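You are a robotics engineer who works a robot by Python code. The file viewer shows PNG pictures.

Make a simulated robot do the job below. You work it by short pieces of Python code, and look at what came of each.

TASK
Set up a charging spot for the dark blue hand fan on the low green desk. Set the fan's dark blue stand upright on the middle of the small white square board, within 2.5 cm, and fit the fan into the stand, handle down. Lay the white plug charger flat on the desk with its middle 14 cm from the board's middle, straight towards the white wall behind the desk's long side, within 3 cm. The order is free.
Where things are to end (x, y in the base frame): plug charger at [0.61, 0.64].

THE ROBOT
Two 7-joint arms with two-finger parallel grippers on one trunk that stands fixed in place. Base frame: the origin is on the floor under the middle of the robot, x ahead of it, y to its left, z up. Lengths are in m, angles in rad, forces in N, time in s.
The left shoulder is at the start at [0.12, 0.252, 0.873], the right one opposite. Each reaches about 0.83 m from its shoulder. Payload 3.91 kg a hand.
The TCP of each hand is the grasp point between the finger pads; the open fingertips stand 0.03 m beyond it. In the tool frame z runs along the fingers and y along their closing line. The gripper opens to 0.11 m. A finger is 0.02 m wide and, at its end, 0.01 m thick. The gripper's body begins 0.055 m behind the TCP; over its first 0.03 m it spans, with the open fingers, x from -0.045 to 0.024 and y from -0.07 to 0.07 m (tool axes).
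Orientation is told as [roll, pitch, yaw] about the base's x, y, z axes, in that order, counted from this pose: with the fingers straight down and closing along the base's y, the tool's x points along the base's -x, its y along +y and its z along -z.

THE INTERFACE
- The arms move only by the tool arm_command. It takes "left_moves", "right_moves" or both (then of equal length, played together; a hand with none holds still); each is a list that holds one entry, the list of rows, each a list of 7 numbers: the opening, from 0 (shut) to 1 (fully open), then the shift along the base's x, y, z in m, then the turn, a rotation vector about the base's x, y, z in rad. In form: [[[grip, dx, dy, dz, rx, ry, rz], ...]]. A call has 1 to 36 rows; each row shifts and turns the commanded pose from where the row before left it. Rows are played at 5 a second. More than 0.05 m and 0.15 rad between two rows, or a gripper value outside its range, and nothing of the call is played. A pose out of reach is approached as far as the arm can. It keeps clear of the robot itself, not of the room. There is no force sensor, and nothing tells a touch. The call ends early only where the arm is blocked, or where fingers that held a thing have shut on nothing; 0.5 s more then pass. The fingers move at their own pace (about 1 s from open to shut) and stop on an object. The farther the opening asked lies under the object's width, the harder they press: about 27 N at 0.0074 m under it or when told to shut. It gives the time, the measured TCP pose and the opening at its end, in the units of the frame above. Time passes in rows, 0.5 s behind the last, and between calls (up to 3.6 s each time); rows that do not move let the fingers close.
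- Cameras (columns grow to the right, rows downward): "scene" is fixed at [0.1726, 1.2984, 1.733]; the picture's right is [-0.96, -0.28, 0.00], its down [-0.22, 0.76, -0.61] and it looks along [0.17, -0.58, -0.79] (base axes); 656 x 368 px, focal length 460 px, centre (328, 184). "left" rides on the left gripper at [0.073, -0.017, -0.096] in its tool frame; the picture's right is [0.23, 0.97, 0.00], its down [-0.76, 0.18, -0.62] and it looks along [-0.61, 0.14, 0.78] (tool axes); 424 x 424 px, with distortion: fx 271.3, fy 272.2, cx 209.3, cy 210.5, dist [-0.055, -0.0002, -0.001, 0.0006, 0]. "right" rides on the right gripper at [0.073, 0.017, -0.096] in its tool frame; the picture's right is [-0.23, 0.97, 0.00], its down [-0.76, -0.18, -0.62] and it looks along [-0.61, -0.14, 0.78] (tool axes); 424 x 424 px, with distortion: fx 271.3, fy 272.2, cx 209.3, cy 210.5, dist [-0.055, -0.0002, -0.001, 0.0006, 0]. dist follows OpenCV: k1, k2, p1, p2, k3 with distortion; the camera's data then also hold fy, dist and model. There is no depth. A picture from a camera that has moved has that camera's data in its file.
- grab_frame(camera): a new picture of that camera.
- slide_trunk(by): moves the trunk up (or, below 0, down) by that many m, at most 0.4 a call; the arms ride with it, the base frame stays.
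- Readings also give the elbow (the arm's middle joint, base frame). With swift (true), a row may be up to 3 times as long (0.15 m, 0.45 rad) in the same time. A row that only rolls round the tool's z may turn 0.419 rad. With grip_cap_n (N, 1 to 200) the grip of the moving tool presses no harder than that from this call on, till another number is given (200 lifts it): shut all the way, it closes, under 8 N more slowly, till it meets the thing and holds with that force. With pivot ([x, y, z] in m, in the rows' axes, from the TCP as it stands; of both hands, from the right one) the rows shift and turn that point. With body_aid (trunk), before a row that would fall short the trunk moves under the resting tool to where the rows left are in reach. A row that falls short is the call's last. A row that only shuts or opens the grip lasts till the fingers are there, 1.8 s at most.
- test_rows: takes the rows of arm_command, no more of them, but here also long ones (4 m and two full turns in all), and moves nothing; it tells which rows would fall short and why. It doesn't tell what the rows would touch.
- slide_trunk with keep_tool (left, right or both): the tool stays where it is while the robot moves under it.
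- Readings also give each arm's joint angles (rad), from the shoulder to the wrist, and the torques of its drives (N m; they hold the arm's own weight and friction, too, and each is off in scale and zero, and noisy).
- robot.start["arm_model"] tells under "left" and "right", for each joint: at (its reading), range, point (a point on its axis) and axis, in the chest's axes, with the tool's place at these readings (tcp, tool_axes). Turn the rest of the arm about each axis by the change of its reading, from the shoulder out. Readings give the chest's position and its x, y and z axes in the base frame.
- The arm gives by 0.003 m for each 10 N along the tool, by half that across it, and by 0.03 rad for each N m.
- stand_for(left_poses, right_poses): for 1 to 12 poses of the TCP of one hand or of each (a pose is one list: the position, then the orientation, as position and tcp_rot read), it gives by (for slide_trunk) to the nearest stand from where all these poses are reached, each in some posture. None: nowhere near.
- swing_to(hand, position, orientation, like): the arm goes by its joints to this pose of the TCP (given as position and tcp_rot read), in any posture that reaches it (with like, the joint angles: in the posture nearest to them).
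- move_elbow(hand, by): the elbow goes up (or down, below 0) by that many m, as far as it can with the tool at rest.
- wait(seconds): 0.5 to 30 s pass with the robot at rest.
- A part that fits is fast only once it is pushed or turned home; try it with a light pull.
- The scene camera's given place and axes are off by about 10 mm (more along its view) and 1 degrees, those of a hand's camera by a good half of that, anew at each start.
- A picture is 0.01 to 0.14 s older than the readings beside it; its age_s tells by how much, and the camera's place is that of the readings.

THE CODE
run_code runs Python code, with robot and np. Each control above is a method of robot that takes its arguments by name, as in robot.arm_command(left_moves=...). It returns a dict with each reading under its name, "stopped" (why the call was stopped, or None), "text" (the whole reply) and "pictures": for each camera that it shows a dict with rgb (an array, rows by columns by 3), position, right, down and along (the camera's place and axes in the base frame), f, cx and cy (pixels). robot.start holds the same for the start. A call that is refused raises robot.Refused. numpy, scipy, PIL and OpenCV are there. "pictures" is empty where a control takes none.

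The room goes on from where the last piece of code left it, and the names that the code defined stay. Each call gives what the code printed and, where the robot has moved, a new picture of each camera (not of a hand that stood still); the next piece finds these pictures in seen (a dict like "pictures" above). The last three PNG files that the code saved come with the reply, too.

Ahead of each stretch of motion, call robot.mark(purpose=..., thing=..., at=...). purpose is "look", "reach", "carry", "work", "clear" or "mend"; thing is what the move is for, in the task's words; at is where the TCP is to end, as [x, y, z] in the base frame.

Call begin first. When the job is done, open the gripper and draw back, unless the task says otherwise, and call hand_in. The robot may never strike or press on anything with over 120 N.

Request:
begin()

```text
The code runs in /workdir/runs/start0.
time: 0.0
left_position: [0.3682, 0.3911, 0.7861]
left_tcp_rot: [0.002, -0.001, 0.0]
left_gripper_width: 0.1102
left_joint angles: [1.016, 2.098, -0.157, 2.353, 2.039, -1.321, 0.609]
left_joint torques: [5.47, 11.27, 4.15, -3.96, 0.04, -0.02, -0.32]
left_elbow: [0.1054, 0.539, 1.0385]
right_position: [0.3849, -0.3194, 0.8352]
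right_tcp_rot: [0.001, 0.0, 0.0]
right_gripper_width: 0.11
right_joint angles: [0.672, 2.122, 0.412, 2.311, -0.956, 1.421, -2.313]
right_joint torques: [7.01, 9.9, 6.87, -4.66, 0.08, 0.05, 0.03]
right_elbow: [0.1599, -0.5289, 1.0573]
trunk travel left (down, up): [-0.139, 0.376]
chest position: [0.1044, -0.0003, 0.8869]
chest axes: [[0.7355, -0.0002, -0.6775], [0.0002, 1.0, 0.0], [0.6775, -0.0001, 0.7355]]
at 0 s; pictures: scene, right, left
```

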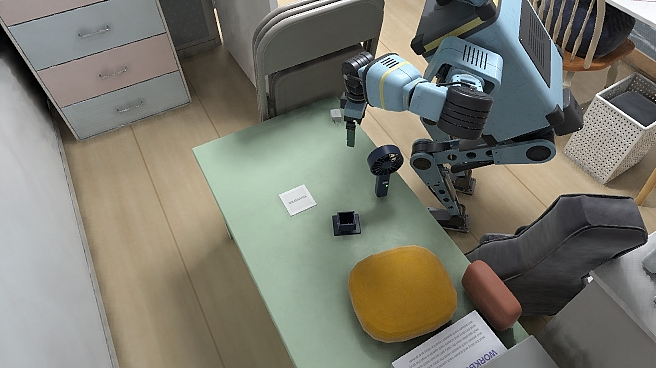

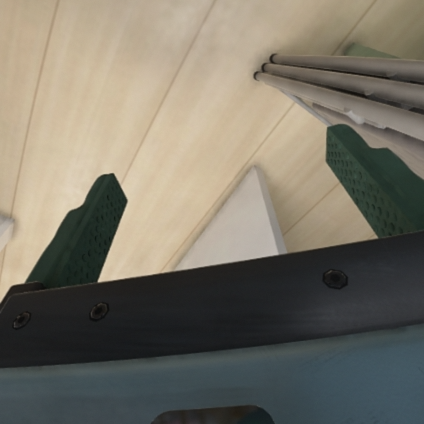

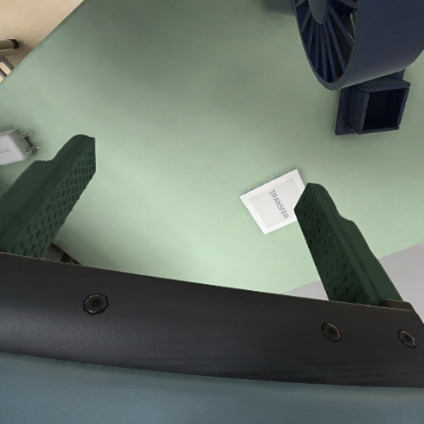

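```python
from PIL import Image
import cv2
S=robot.start
print(S.keys())
for k,p in S['pictures'].items():
    print(k,{a:(b if a!='rgb' else b.shape) for a,b in p.items()})
print(S['arm_model'])
def crop(p,box,s,name):
    im=Image.fromarray(p['rgb'] if isinstance(p,dict) else p).crop(box); im=im.resize((im.width*s,im.height*s),Image.BICUBIC); im.save(name)
crop(S['pictures']['scene'],(260,90,440,250),6,'a.png')
crop(S['pictures']['left'],(0,0,424,300),3,'b.png')
```

```text
dict_keys(['stopped', 'text', 'time', 'left_position', 'left_tcp_rot', 'left_gripper_width', 'left_joint angles', 'left_joint torques', 'left_elbow', 'right_position', 'right_tcp_rot', 'right_gripper_width', 'right_joint angles', 'right_joint torques', 'right_elbow', 'trunk travel left (down, up)', 'chest position', 'chest axes', 'pictures', 'arm_model'])
scene {'position': array([0.1726, 1.2984, 1.733 ]), 'right': array([-0.9597, -0.281 ,  0.    ]), 'down': array([-0.223 ,  0.7615, -0.6086]), 'along': array([ 0.171 , -0.5841, -0.7935]), 'f': 460.4, 'cx': 328.0, 'cy': 184.0, 'age_s': 0.128, 'rgb': (368, 656, 3)}
right {'position': array([ 0.3113, -0.3026,  0.9314]), 'right': array([ 2.271e-01,  9.739e-01, -1.000e-04]), 'down': array([ 0.7615, -0.1775,  0.6235]), 'along': array([ 0.6071, -0.1416, -0.7819]), 'f': 271.3, 'cx': 209.3, 'cy': 210.5, 'fy': 272.2, 'dist': array([-0.055 , -0.0002, -0.001 ,  0.0006,  0.    ]), 'model': 'radial', 'age_s': 0.129, 'rgb': (424, 424, 3)}
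left {'position': array([0.2954, 0.3746, 0.8814]), 'right': array([-2.271e-01,  9.739e-01,  1.000e-04]), 'down': array([0.7611, 0.1773, 0.6239]), 'along': array([ 0.6077,  0.1417, -0.7815]), 'f': 271.3, 'cx': 209.3, 'cy': 210.5, 'fy': 272.2, 'dist': array([-0.055 , -0.0002, -0.001 ,  0.0006,  0.    ]), 'model': 'radial', 'age_s': 0.127, 'rgb': (424, 424, 3)}
{'left': {'at': [1.01561, 2.09754, -0.15656, 2.35288, 2.0382, -1.32174, 0.60912], 'range': [[-1.15192, 2.96706], [-0.40143, 2.56563], [-2.56563, 2.56563], [0.03491, 2.51327], [-2.86234, 2.86234], [-2.00713, 2.00713], [-3.00197, 3.00197]], 'point': [[0.02, 0.182, 0.0], [0.02, 0.252, 0.0], [-0.0227, 0.3383, 0.0265], [-0.1031, 0.542, 0.1113], [-0.0249, 0.5077, 0.1684], [0.1322, 0.392, 0.2432], [0.1695, 0.3921, 0.2028]], 'axis': [[0.0, -1.0, 0.0], [0.5271, 0.0, 0.8498], [0.4273, -0.8644, -0.265], [0.6434, 0.4966, -0.5826], [-0.7518, 0.5536, -0.3582], [-0.419, -0.8205, -0.3888], [-0.6788, -0.0013, 0.7343]], 'slides': [False, False, False, False, False, False, False], 'tcp': [0.2611, 0.3923, 0.1037], 'tool_axes': [[-0.7343, -0.0007, -0.6788], [-0.0014, 1.0, 0.0005], [0.6788, 0.0013, -0.7343]]}, 'right': {'at': [0.67143, 2.12145, 0.41172, 2.31116, -0.95661, 1.42, -2.31169], 'range': [[-1.15192, 2.96706], [-0.40143, 2.56563], [-2.56563, 2.56563], [0.03491, 2.51327], [-2.86234, 2.86234], [-2.00713, 2.00713], [-3.00197, 3.00197]], 'point': [[0.02, -0.182, 0.0], [0.02, -0.252, 0.0], [-0.0125, -0.3371, 0.0409], [-0.0732, -0.5293, 0.1615], [-0.0119, -0.4722, 0.2211], [0.1119, -0.3198, 0.2924], [0.1492, -0.3198, 0.252]], 'axis': [[0.0, -1.0, 0.0], [-0.783, 0.0, -0.6221], [-0.3255, -0.8521, 0.4097], [-0.7992, 0.4796, 0.3624], [0.5926, 0.7295, 0.3416], [-0.5427, 0.675, -0.4998], [0.6774, 0.0, -0.7356]], 'slides': [False, False, False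, False, False, False, False], 'tcp': [0.2406, -0.3198, 0.1527], 'tool_axes': [[-0.7356, 0.0, -0.6774], [0.0, 1.0, 0.0], [0.6774, 0.0, -0.7356]]}}
at 0 s; pictures: a.png, b.png
```

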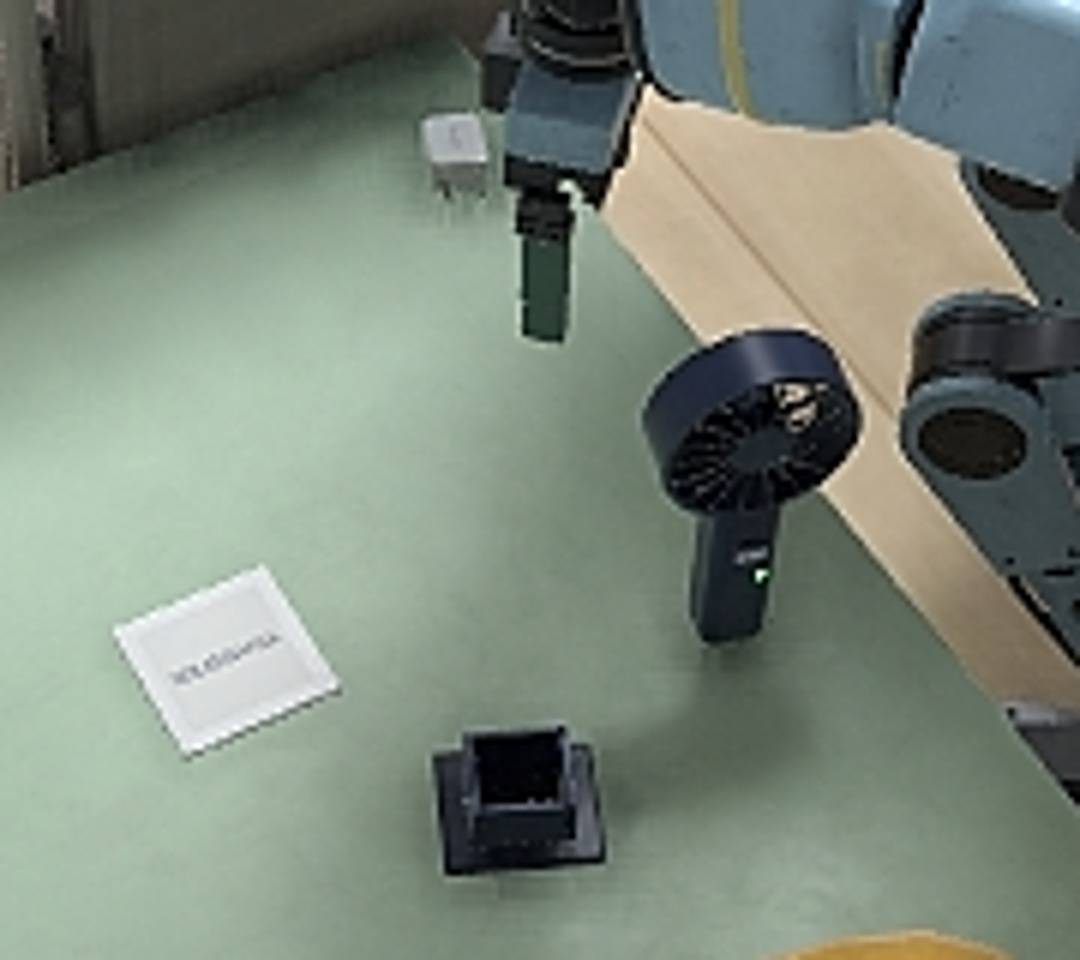

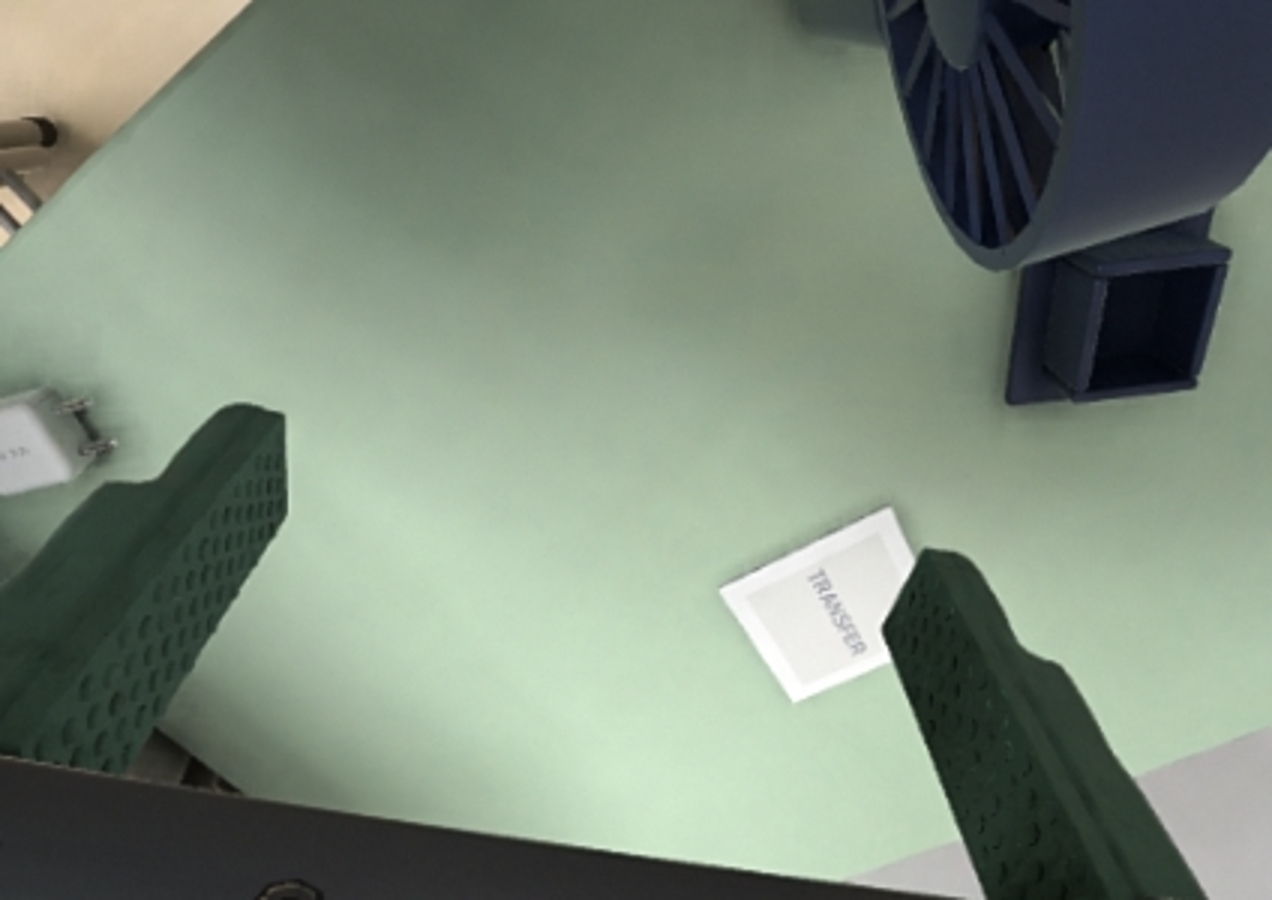

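```python
from scipy.spatial.transform import Rotation as Rot
np.set_printoptions(precision=4,suppress=True)
def KD(p):
    K=np.array([[p['f'],0,p['cx']],[0,p.get('fy',p['f']),p['cy']],[0,0,1.]]); return K,np.array(p.get('dist',np.zeros(5)),float)
def ray(p,uv):
    K,D=KD(p); x=cv2.undistortPoints(np.array([[uv]],float),K,D)[0,0]
    d=x[0]*p['right']+x[1]*p['down']+p['along']; return np.array(p['position']),d/np.linalg.norm(d)
def onz(p,uv,z):
    o,d=ray(p,uv); return o+d*(z-o[2])/d[2]
def proj(p,X):
    X=np.atleast_2d(X)-p['position']; C=np.stack([X@p['right'],X@p['down'],X@p['along']],1)
    K,D=KD(p); return cv2.projectPoints(C,np.zeros(3),np.zeros(3),K,D)[0][:,0]
def tri(*obs):
    A=np.zeros((3,3));b=np.zeros(3);rs=[ray(p,uv) for p,uv in obs]
    for o,d in rs:
        M=np.eye(3)-np.outer(d,d);A+=M;b+=M@o
    X=np.linalg.solve(A,b); return X,[round(float(np.linalg.norm(np.cross(X-o,d))),4) for o,d in rs]
sc0=S['pictures']['scene']; l0=S['pictures']['left']
A=lambda x,y:(260+x/6-.5,90+y/6-.5)
B=lambda x,y:(x/3-.5,y/3-.5)
for n,a,b in [('board1',(262,565),(720,589)),('board2',(342,689),(891,506)),('board3',(113,629),(795,702)),
  ('st',(566,729),(1097,273)),('st',(465,734),(1078,395)),('st',(471,812),(1196,385)),('st',(574,806),(1229,253)),('ch',(487,160),(45,388)),('ch',(432,163),(78,477))]:
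    print(n,tri((sc0,A(*a)),(l0,B(*b))))
crop(sc0,(0,0,656,368),3,'a.png')
```

```text
board1 (array([0.4991, 0.4655, 0.5737]), [0.0006, 0.0006])
board2 (array([0.4386, 0.5266, 0.5702]), [0.0036, 0.0036])
board3 (array([0.5609, 0.5258, 0.5716]), [0.0005, 0.0005])
st (array([0.3217, 0.541 , 0.6026]), [0.0072, 0.0072])
st (array([0.3649, 0.5579, 0.6029]), [0.0034, 0.0034])
st (array([0.3506, 0.5998, 0.6012]), [0.0038, 0.0038])
st (array([0.3058, 0.5826, 0.6005]), [0.0059, 0.0059])
ch (array([0.4464, 0.1975, 0.6229]), [0.0083, 0.0083])
ch (array([0.4788, 0.2036, 0.6204]), [0.0056, 0.0056])
at 0 s; pictures: a.png
```

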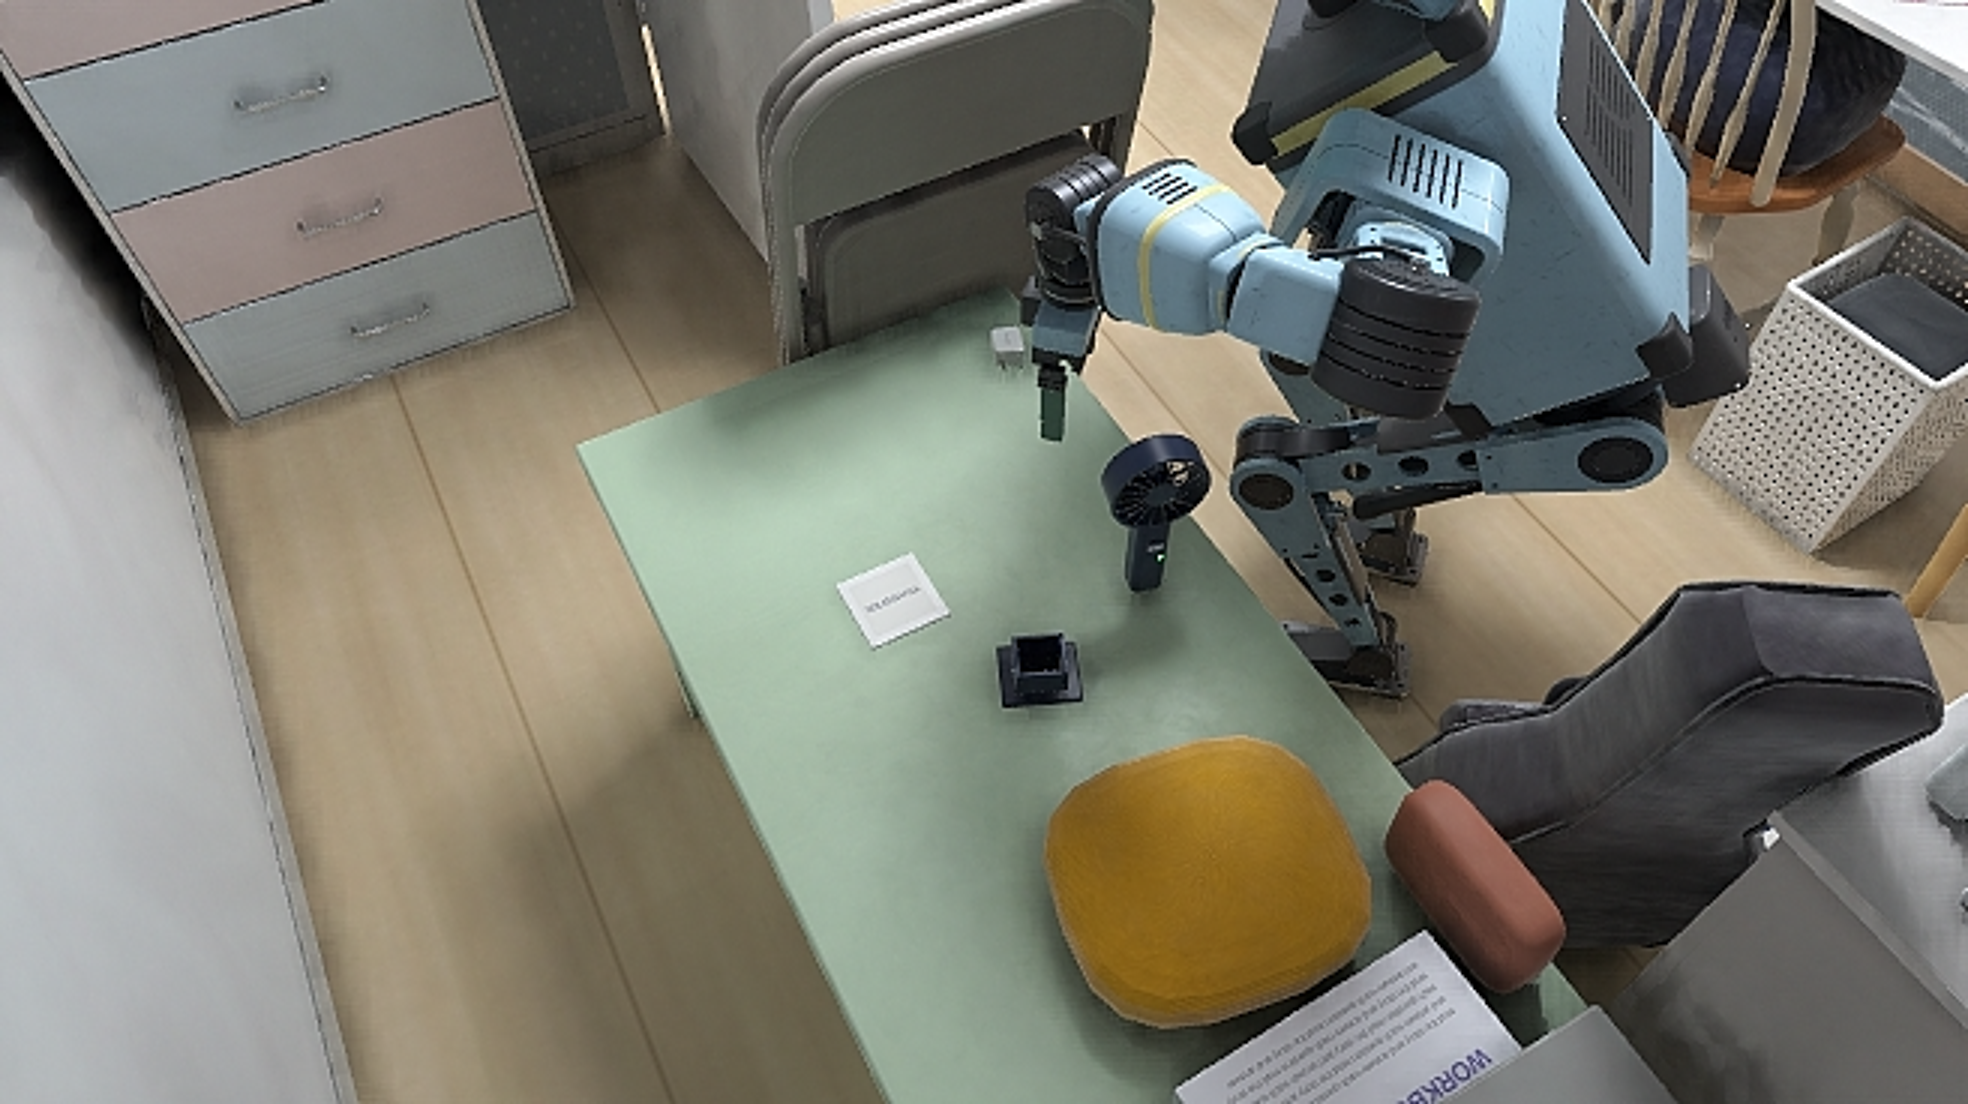

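```python
for z in (0.56,0.57):
  print('z',z)
  for n,a in [('fanb',(703,641)),('fanb',(762,635)),('fanb',(690,610)),('stb',(432,753)),('stb',(445,875)),('stb',(606,862)),('stb',(595,743)),('b',(262,565)),('b',(342,689)),('b',(187,758)),('b',(113,629))]:
    print(n,onz(sc0,A(*a),z))
  for n,b in [('b',(720,589)),('b',(891,506)),('b',(795,702)),('stb',(1005,403)),('fanb',(803,32))]:
    print('L',n,onz(l0,B(*b),z))
for n,a in [('c',(578,445)),('c',(1008,288)),('c',(890,1100)),('c',(1400,780))]:
    print(n,onz(sc0,B(*a),.57))
for z in (0.59,0.60):
  print([onz(sc0,A(*a),z) for a in [(422,117),(476,113),(488,160),(432,164)]])
  print([onz(l0,B(*a),z) for a in [(45,388),(78,477)]])
for z in (.70,.72,.74,.76,.78): print(onz(sc0,A(765,447),z),onz(sc0,A(745,362),z))
fs=[robot.grab_frame(camera='scene')['pictures']['scene']['rgb'].astype(float) for i in range(6)]
avg=np.mean(fs,0).astype(np.uint8)
g=lambda im,ga=0.55:(255*(im/255.)**ga).astype(np.uint8)
crop(g(avg),(355,135,415,205),14,'a.png')
crop(avg,(315,95,360,135),18,'b.png')
crop(g(l0['rgb']),(250,0,424,150),6,'c.png')
```

```text
z 0.56
fanb [0.2647 0.4389 0.56  ]
fanb [0.2358 0.4263 0.56  ]
fanb [0.2757 0.421  0.56  ]
stb [0.3816 0.5464 0.56  ]
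stb [0.3555 0.6139 0.56  ]
stb [0.2811 0.5843 0.56  ]
stb [0.3035 0.5172 0.56  ]
b [0.5023 0.4561 0.56  ]
b [0.4373 0.5214 0.56  ]
b [0.5003 0.5843 0.56  ]
b [0.5643 0.5185 0.56  ]
L b [0.5089 0.4695 0.56  ]
L b [0.4472 0.5314 0.56  ]
L b [0.5715 0.5314 0.56  ]
L stb [0.3904 0.5579 0.56  ]
L fanb [0.29   0.4312 0.56  ]
z 0.57
fanb [0.2639 0.4462 0.57  ]
fanb [0.2353 0.4338 0.57  ]
fanb [0.2749 0.4285 0.57  ]
stb [0.3798 0.5528 0.57  ]
stb [0.354  0.6197 0.57  ]
stb [0.2802 0.5904 0.57  ]
stb [0.3024 0.5238 0.57  ]
b [0.4995 0.4633 0.57  ]
b [0.435 0.528 0.57 ]
b [0.4975 0.5904 0.57  ]
b [0.5609 0.5251 0.57  ]
L b [0.5022 0.4665 0.57  ]
L b [0.4425 0.5266 0.57  ]
L b [0.5629 0.5265 0.57  ]
L stb [0.3875 0.5522 0.57  ]
L fanb [0.2902 0.4295 0.57  ]
c [0.9082 0.4234 0.57  ]
c [0.5134 0.0348 0.57  ]
c [0.3403 1.0023 0.57  ]
c [-0.0273  0.5907  0.57  ]
[array([0.5076, 0.1309, 0.59  ]), array([0.4776, 0.1185, 0.59  ]), array([0.4602, 0.1549, 0.59  ]), array([0.4909, 0.1674, 0.59  ])]
[array([0.4569, 0.1836, 0.59  ]), array([0.4942, 0.1898, 0.59  ])]
[array([0.5047, 0.1411, 0.6   ]), array([0.475 , 0.1288, 0.6   ]), array([0.4577, 0.1649, 0.6   ]), array([0.4881, 0.1773, 0.6   ])]
[array([0.4514, 0.1901, 0.6   ]), array([0.4874, 0.1962, 0.6   ])]
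[0.2503 0.4188 0.7   ] [0.2713 0.3672 0.7   ]
[0.2488 0.4358 0.72  ] [0.2694 0.3852 0.72  ]
[0.2473 0.4528 0.74  ] [0.2675 0.4033 0.74  ]
[0.2458 0.4698 0.76  ] [0.2656 0.4213 0.76  ]
[0.2443 0.4869 0.78  ] [0.2637 0.4393 0.78  ]
at 0 s; pictures: a.png, b.png, c.png
```

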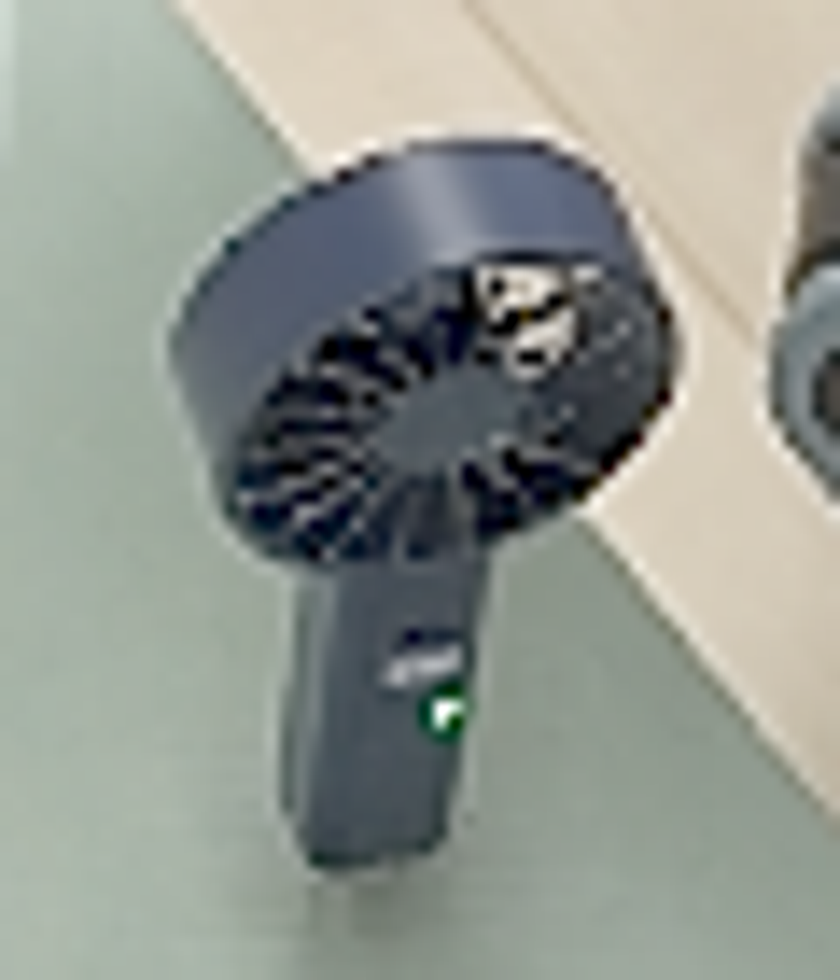

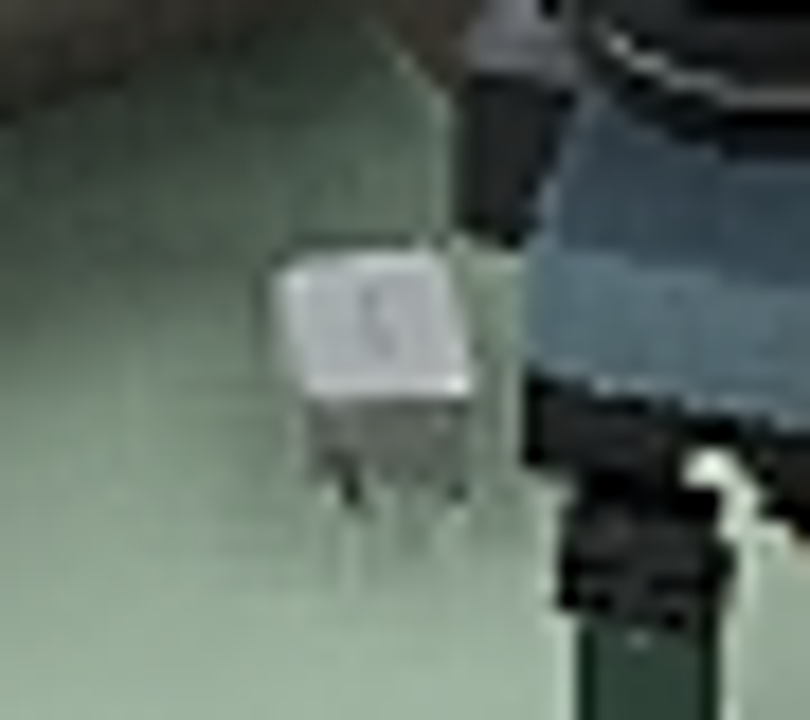

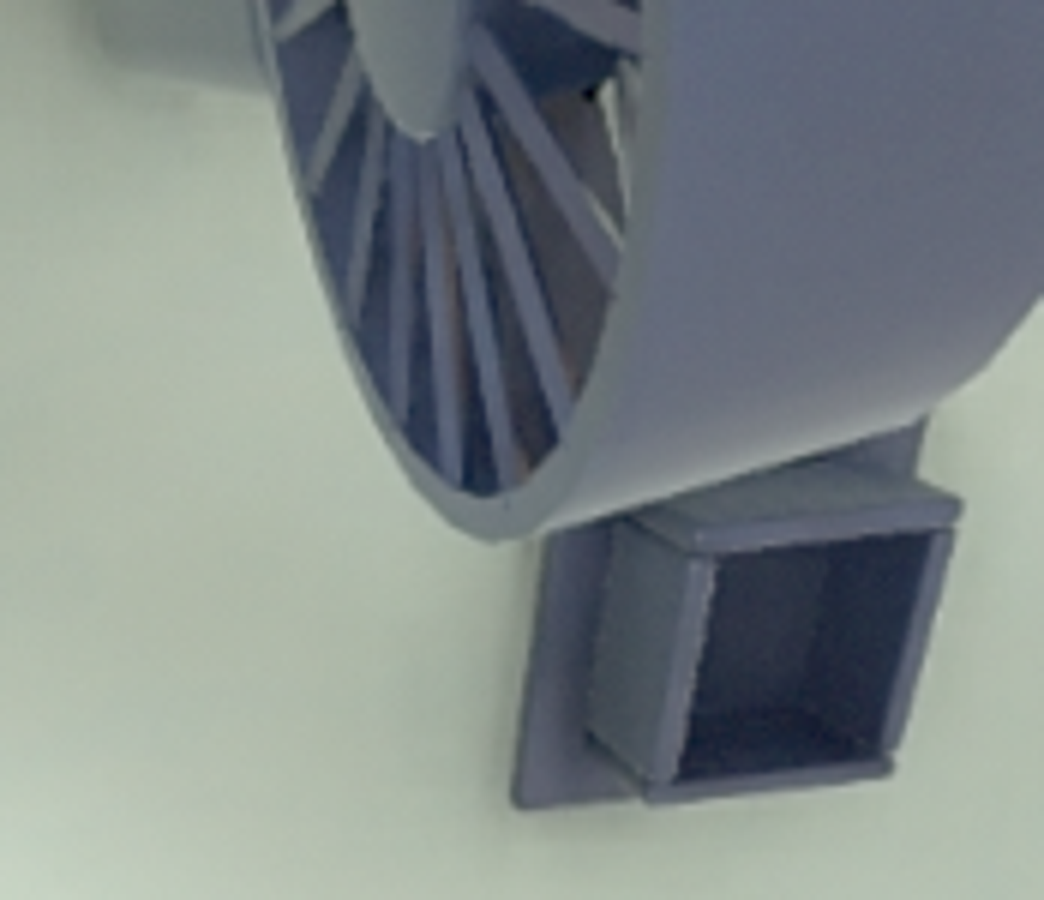

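```python
r0=S['pictures']['right']
n=np.array([0.70,-0.713,0]); c0=np.array([0.5134,0.0348,0.57])
for uv in [(256,76),(264,67),(273,58)]:
    X=onz(r0,uv,0.01);print(X,(X-c0)@n)
print('desk corner from right',onz(r0,(352,43),.57))
for z in (.6,.7,.8,.9,1.0):
    X=onz(sc0,B(900,50),z);print(X,(X-c0)@n)
R0=np.diag([-1.,1,-1])
def Rm(rpy): return Rot.from_euler('xyz',rpy)
state={'p':np.array(S['left_position']),'r':Rm(S['left_tcp_rot']),'g':1.0}
def plan(wps,step=0.04,ang=0.12,ease=True,nmin=2):
    """wps: list of (pos,rpy,grip); rounded path, eased"""
    P=[state['p']]+[np.array(w[0],float) for w in wps];R=[state['r']]+[Rm(w[1]) for w in wps];G=[state['g']]+[w[2] for w in wps]
    L=[max(np.linalg.norm(P[i+1]-P[i])/step,(R[i+1]*R[i].inv()).magnitude()/ang,1e-6) for i in range(len(wps))]
    T=np.r_[0,np.cumsum(L)];N=max(int(np.ceil(T[-1]))+(2 if ease else 0),nmin)
    w=np.ones(N)
    if ease and N>=5: w[0]=w[-1]=.35;w[1]=w[-2]=.75
    s=np.cumsum(w)/w.sum()*T[-1]
    rows=[];p=P[0];r=R[0]
    for t in s:
        i=min(np.searchsorted(T,t,side='left')-1,len(L)-1);i=max(i,0);u=min((t-T[i])/L[i],1)
        q=P[i]+(P[i+1]-P[i])*u;rr=Rot.from_rotvec((R[i+1]*R[i].inv()).as_rotvec()*u)*R[i]
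        rows.append([float(G[i]+(G[i+1]-G[i])*u),*map(float,q-p),*map(float,(rr*r.inv()).as_rotvec())]);p=q;r=rr
    return rows,(P[-1],R[-1],G[-1])
log=[]
def show(o):
    print('stopped',o['stopped']);
    for k in ['time','left_position','left_tcp_rot','left_gripper_width','left_joint angles','left_joint torques','left_elbow','chest position']: print(k,o.get(k))
def go(wps,kw={},**k):
    rows,e=plan(wps,**k);o=robot.arm_command(left_moves=[rows],**kw)
    state['p'],state['r'],state['g']=e
    if o['stopped']: state['p']=np.array(o['left_position']);state['r']=Rm(o['left_tcp_rot']);print(o['text'])
    log.append(o);show(o);return o
def grip(gv,**kw):
    o=robot.arm_command(left_moves=[[[gv,0,0,0,0,0,0]]],**kw);state['g']=gv;log.append(o);show(o);return o
d=np.radians
rows,_=plan([((0.478,0.165,0.70),(0,0,d(-67)),0.7),((0.48,0.158,0.605),(0,0,d(-67)),0.7),((0.50,0.22,0.68),(0,0,d(-67)),0.7),((0.61,0.64,0.66),(0,0,d(-45)),0.7),((0.61,0.64,0.605),(0,0,d(-45)),0.7)],step=.048,ang=.14)
print(len(rows),robot.test_rows(left_moves=[rows])['text'])
```

```text
[ 0.5346 -0.2039  0.01  ] 0.185033104509173
[ 0.514  -0.1763  0.01  ] 0.1509291739969898
[ 0.4947 -0.1465  0.01  ] 0.11618690050348966
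desk corner from right [ 0.3863 -0.1485  0.57  ]
[ 0.7904 -0.375   0.6   ] 0.4860910112051505
[ 0.7359 -0.2273  0.7   ] 0.3426137110105214
[ 0.6813 -0.0796  0.8   ] 0.1991364108158919
[0.6268 0.0681 0.9   ] 0.05565911062126259
[0.5723 0.2158 1.    ] -0.0878181895733667
25 every row is in reach
at 0 s; pictures: scene
```

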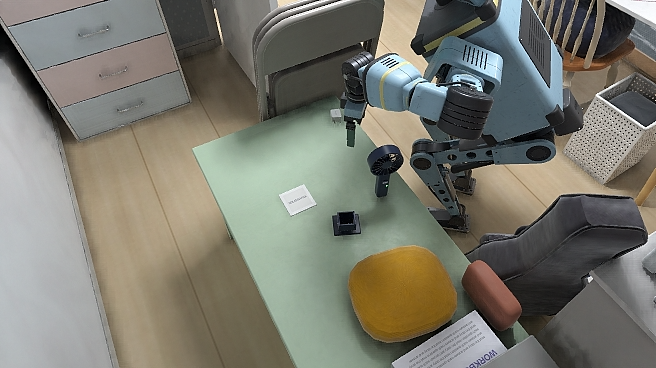

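```python
robot.mark(purpose='reach',thing='white plug charger',at=[0.48,0.158,0.605])
o=go([((0.475,0.175,0.68),(0,0,d(-67)),0.7)])
l1=robot.grab_frame(camera='left')['pictures']['left']
crop(l1,(0,0,424,300),3,'a.png')
```

```text
stopped None
time 2.8
left_position [0.4746, 0.1757, 0.6822]
left_tcp_rot [-0.006, 0.001, -1.173]
left_gripper_width 0.0779
left_joint angles [-0.333, 2.461, 0.986, 2.128, 1.78, -1.164, 0.12]
left_joint torques [15.09, 1.34, 4.52, -2.0, -0.08, 0.03, -0.29]
left_elbow [0.3687, 0.444, 0.9892]
chest position [0.1051, 0.0003, 0.8862]
at 3 s; pictures: scene, left, a.png
```

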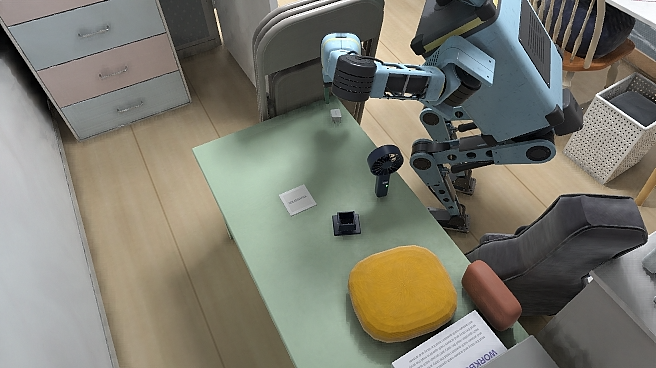

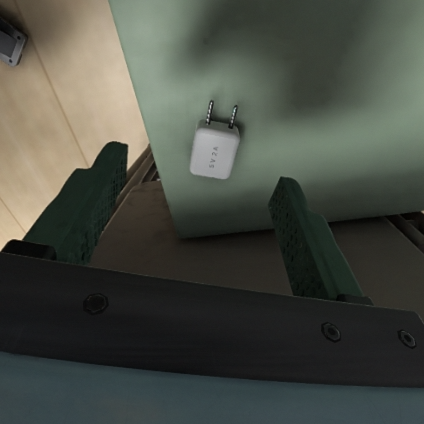

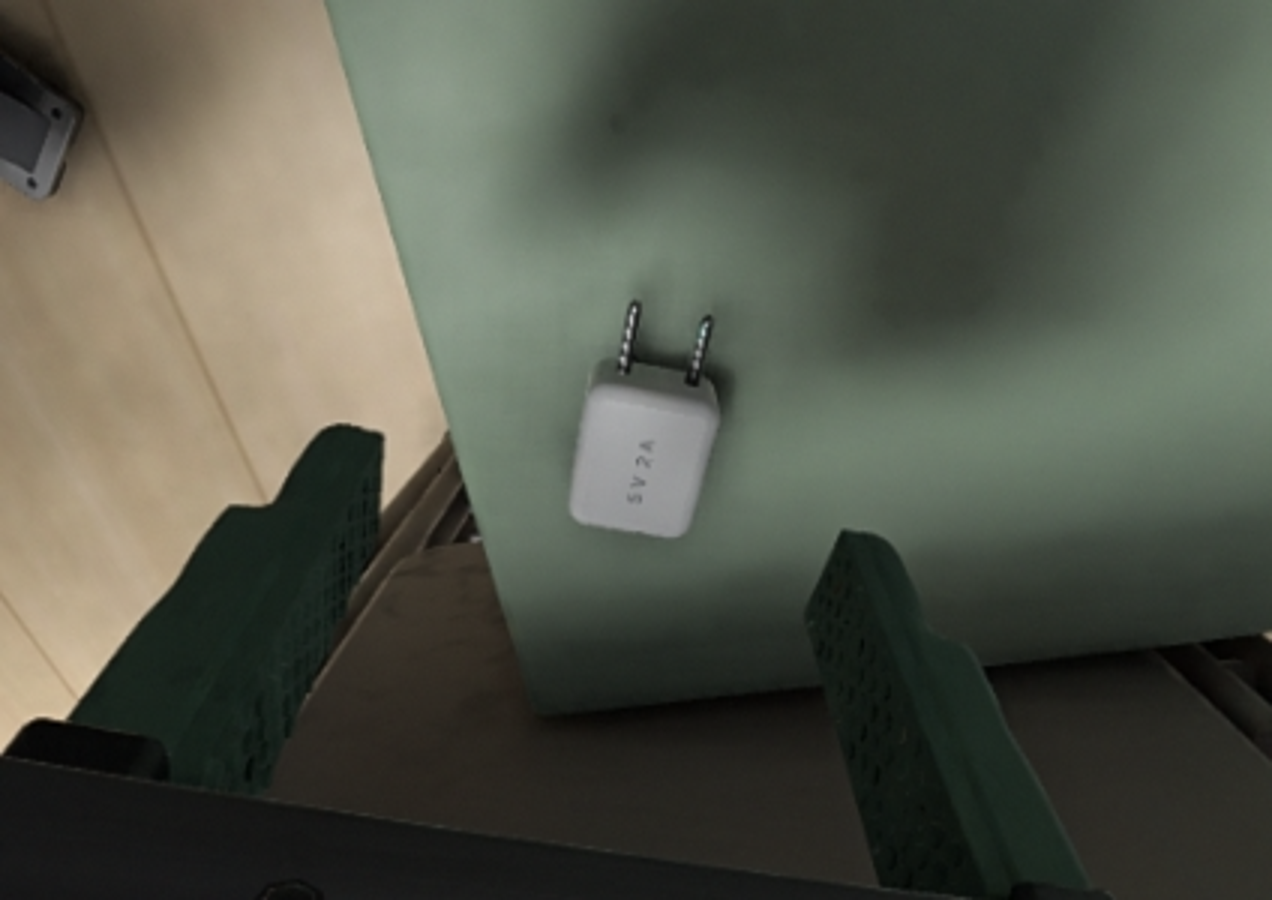

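```python
print(tri((l1,B(636,301)),(l0,B(92,402))),tri((l1,B(709,316)),(l0,B(118,444))))
print('A',tri((l1,B(648,446)),(l0,B(24,452))))
print('corner',onz(l1,B(535,716),.57),onz(l1,B(535,716),.565))
for z in (.59,.595):
    C=np.array([onz(l1,B(*a),z) for a in [(592,385),(722,405),(688,540),(567,521)]]);print(C,C.mean(0))
def tool(o): return np.array(o['left_position']),Rm(o['left_tcp_rot']).as_matrix()@R0
p,R=tool(o);w=o['left_gripper_width']/2
print((proj(l1,[p+R@np.array([x,y,.03]) for y in(-w,w) for x in (-.01,.01)])+.5)*3)
crop(l0,(0,110,60,180),14,'a.png');crop(l1,(170,90,260,190),10,'b.png');crop(g(l1['rgb']),(60,120,360,300),5,'c.png')
```

```text
(array([0.4678, 0.1906, 0.5733]), [0.0008, 0.0008]) (array([0.4848, 0.1984, 0.5732]), [0.0011, 0.0011])
A (array([0.4891, 0.1664, 0.5864]), [0.0006, 0.0006])
corner [0.5233 0.0537 0.57  ] [0.5255 0.0492 0.565 ]
[[0.4675 0.172  0.59  ]
 [0.4956 0.1865 0.59  ]
 [0.5128 0.1518 0.59  ]
 [0.4832 0.1374 0.59  ]] [0.4898 0.1619 0.59  ]
[[0.4665 0.1738 0.595 ]
 [0.4939 0.1878 0.595 ]
 [0.5107 0.1541 0.595 ]
 [0.4819 0.1401 0.595 ]] [0.4883 0.1639 0.595 ]
[[397.3963 529.274 ]
 [404.764  427.2144]
 [807.2845 609.1187]
 [847.7653 521.3487]]
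at 3 s; pictures: a.png, b.png, c.png
```

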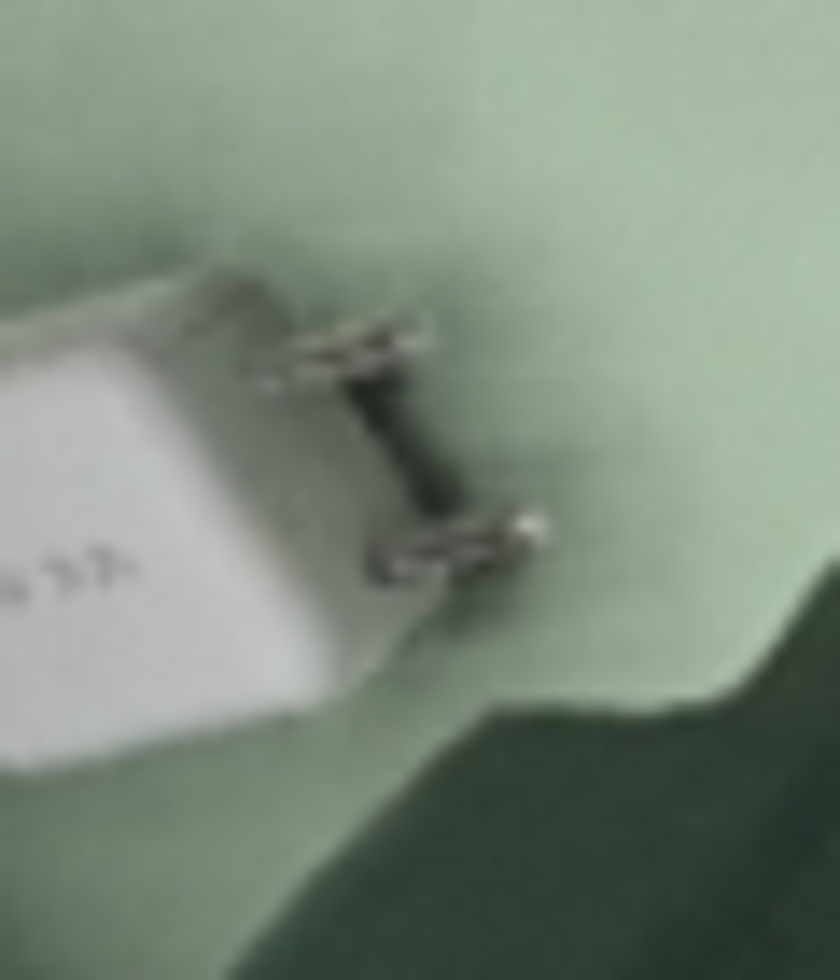

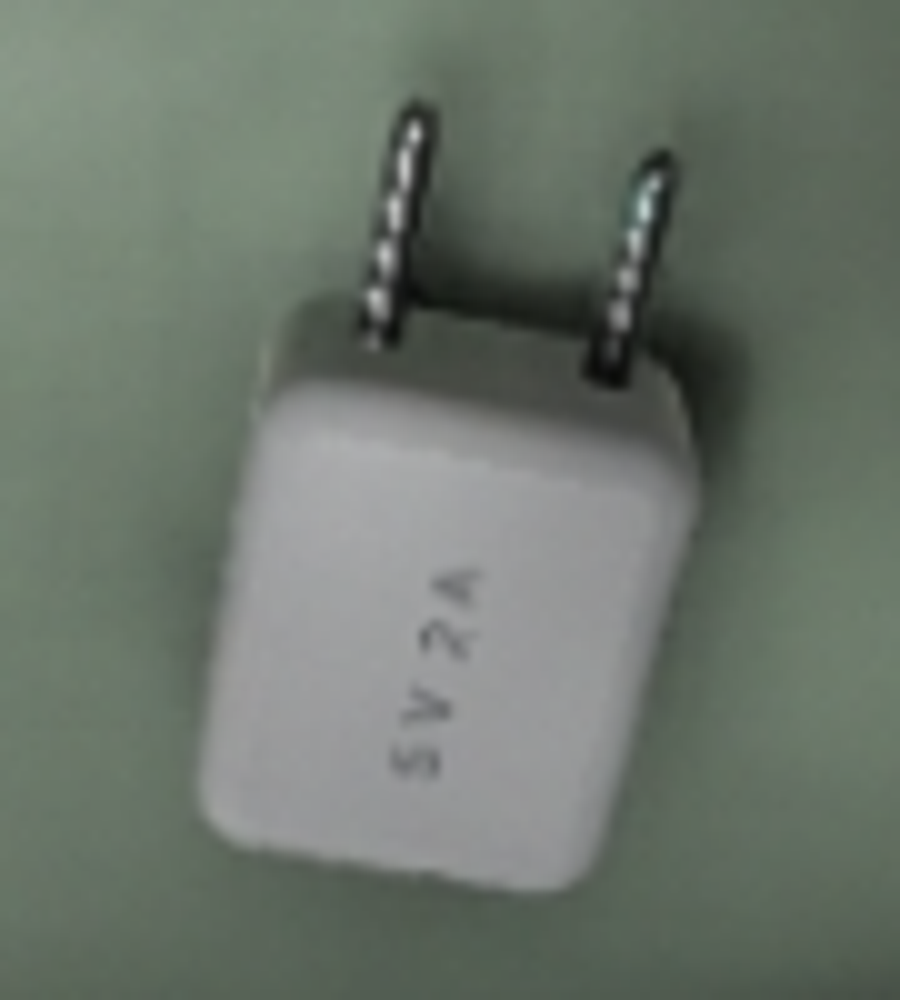

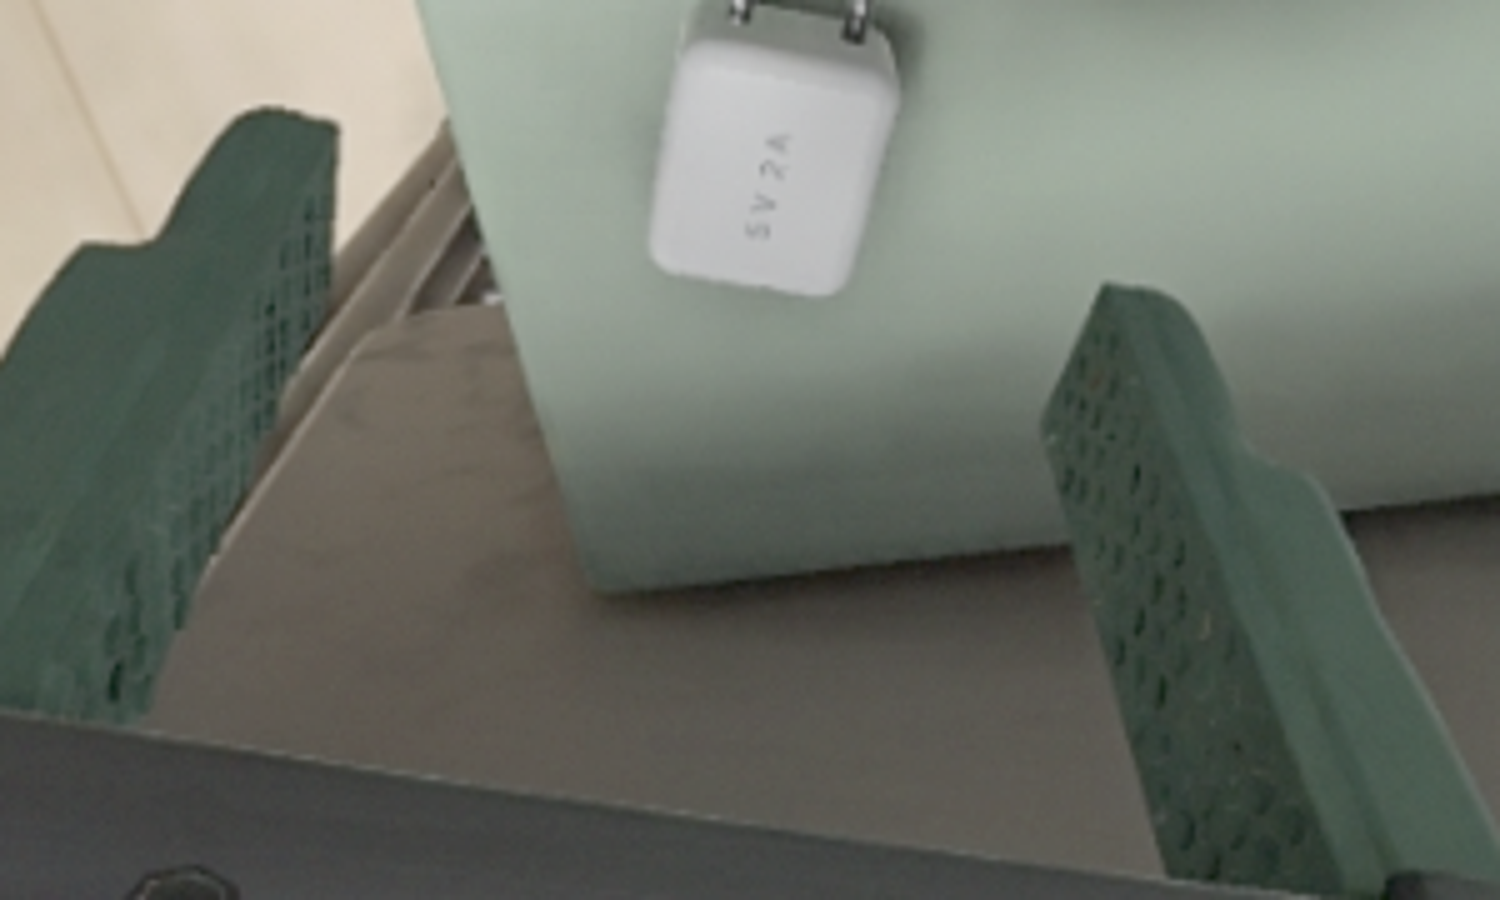

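```python
o1=o
robot.mark(purpose='reach',thing='white plug charger',at=[0.492,0.1635,0.60])
o2=go([((0.491,0.165,0.635),(0,0,d(-64.6)),0.6),((0.492,0.1635,0.599),(0,0,d(-64.6)),0.55)],step=0.03)
l2=robot.grab_frame(camera='left')['pictures']['left']
crop(g(l2['rgb'],.7),(60,120,360,320),5,'a.png')
```

```text
stopped None
time 4.3
left_position [0.4916, 0.1658, 0.6]
left_tcp_rot [0.001, 0.002, -1.133]
left_gripper_width 0.0623
left_joint angles [-0.646, 2.484, 1.091, 2.023, 1.539, -1.18, 0.204]
left_joint torques [16.47, 0.07, 4.98, -0.69, -0.07, 0.03, -0.27]
left_elbow [0.3971, 0.4371, 0.9083]
chest position [0.1049, 0.0002, 0.886]
at 4 s; pictures: scene, left, a.png
```

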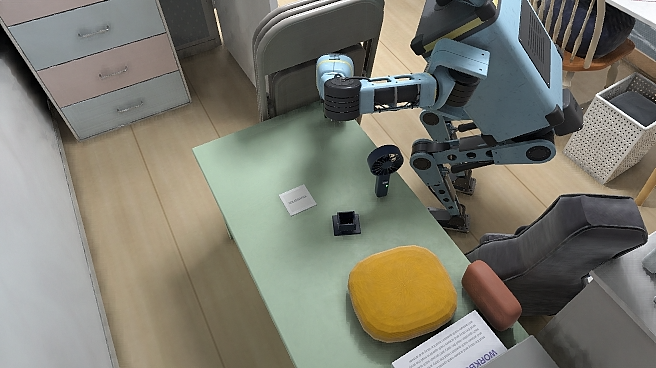

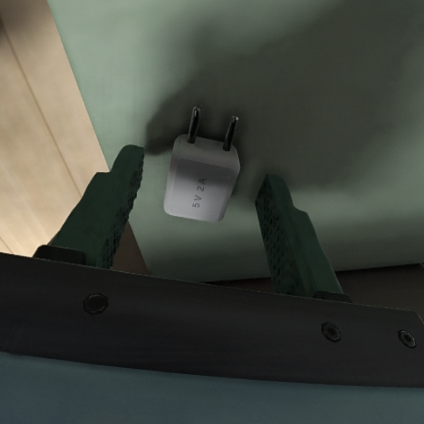

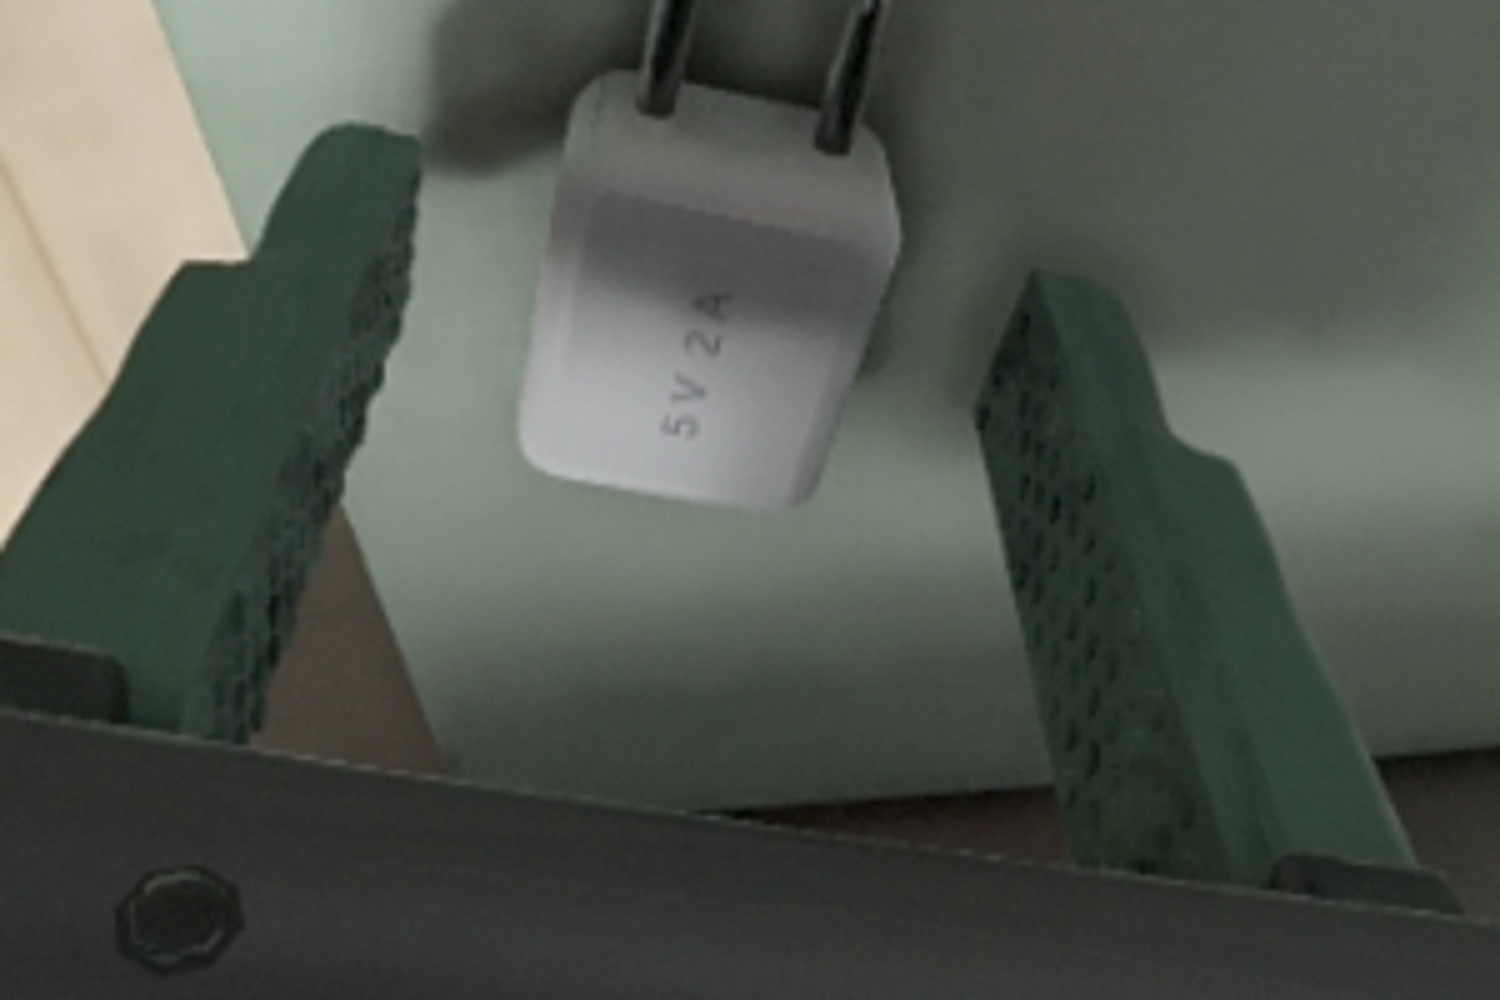

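```python
def CP(box,s): return lambda x,y:(box[0]+x/s-.5,box[1]+y/s-.5)
c1=CP((170,90),10);c2=CP((60,120),5)
print('5',tri((l1,c1(416,760)),(l2,c2(680,426))),'A',tri((l1,c1(457,582)),(l2,c2(712,302))),'prong',tri((l1,c1(608,378)),(l2,c2(833,145))))
o=grip(0.0,grip_cap_n=15)
```

```text
5 (array([0.4991, 0.1447, 0.571 ]), [0.001, 0.001]) A (array([0.493 , 0.1588, 0.5677]), [0.001, 0.001]) prong (array([0.5006, 0.1724, 0.5401]), [0.0007, 0.0007])
stopped None
time 5.9
left_position [0.4917, 0.166, 0.5998]
left_tcp_rot [0.0, 0.002, -1.126]
left_gripper_width 0.0349
left_joint angles [-0.646, 2.484, 1.091, 2.025, 1.539, -1.178, 0.211]
left_joint torques [16.37, 0.8, 5.04, -0.76, 0.04, -0.06, -0.35]
left_elbow [0.3971, 0.4371, 0.9083]
chest position [0.1051, 0.0003, 0.886]
at 6 s; pictures: scene, left
```

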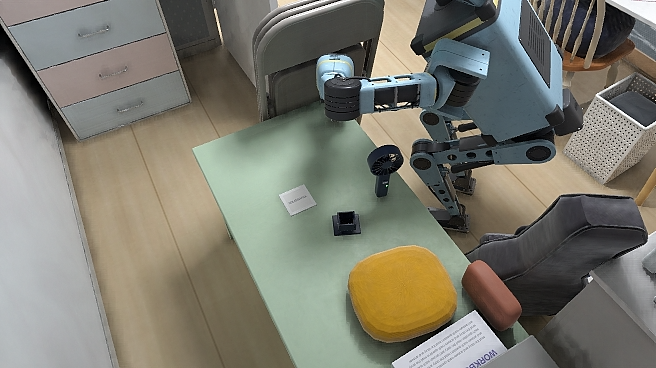

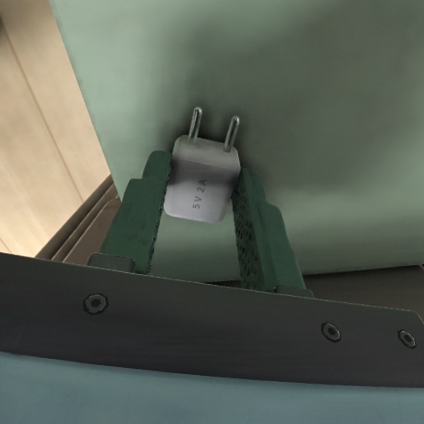

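```python
l2c=seen['left'];o2c=o
robot.mark(purpose='carry',thing='white plug charger',at=[0.608,0.637,0.60])
o3=go([((0.495,0.185,0.65),(0,0,d(-64.6)),0),((0.515,0.26,0.69),(0,0,d(-64.6)),0),((0.59,0.565,0.69),(0,0,d(-64.6)),0),((0.608,0.637,0.655),(0,0,d(-64.6)),0)])
l3=robot.grab_frame(camera='left')['pictures']['left']
crop(l3,(0,0,424,300),3,'a.png')
```

```text
stopped None
time 9.6
left_position [0.6068, 0.6385, 0.6532]
left_tcp_rot [0.0, 0.002, -1.127]
left_gripper_width 0.0349
left_joint angles [-0.677, 2.164, 1.077, 0.698, 1.911, -1.4, -1.456]
left_joint torques [17.41, 2.26, 2.62, -3.07, -0.13, 0.02, -0.22]
left_elbow [0.3259, 0.5128, 0.8856]
chest position [0.1061, 0.0006, 0.8846]
at 10 s; pictures: scene, left, a.png
```

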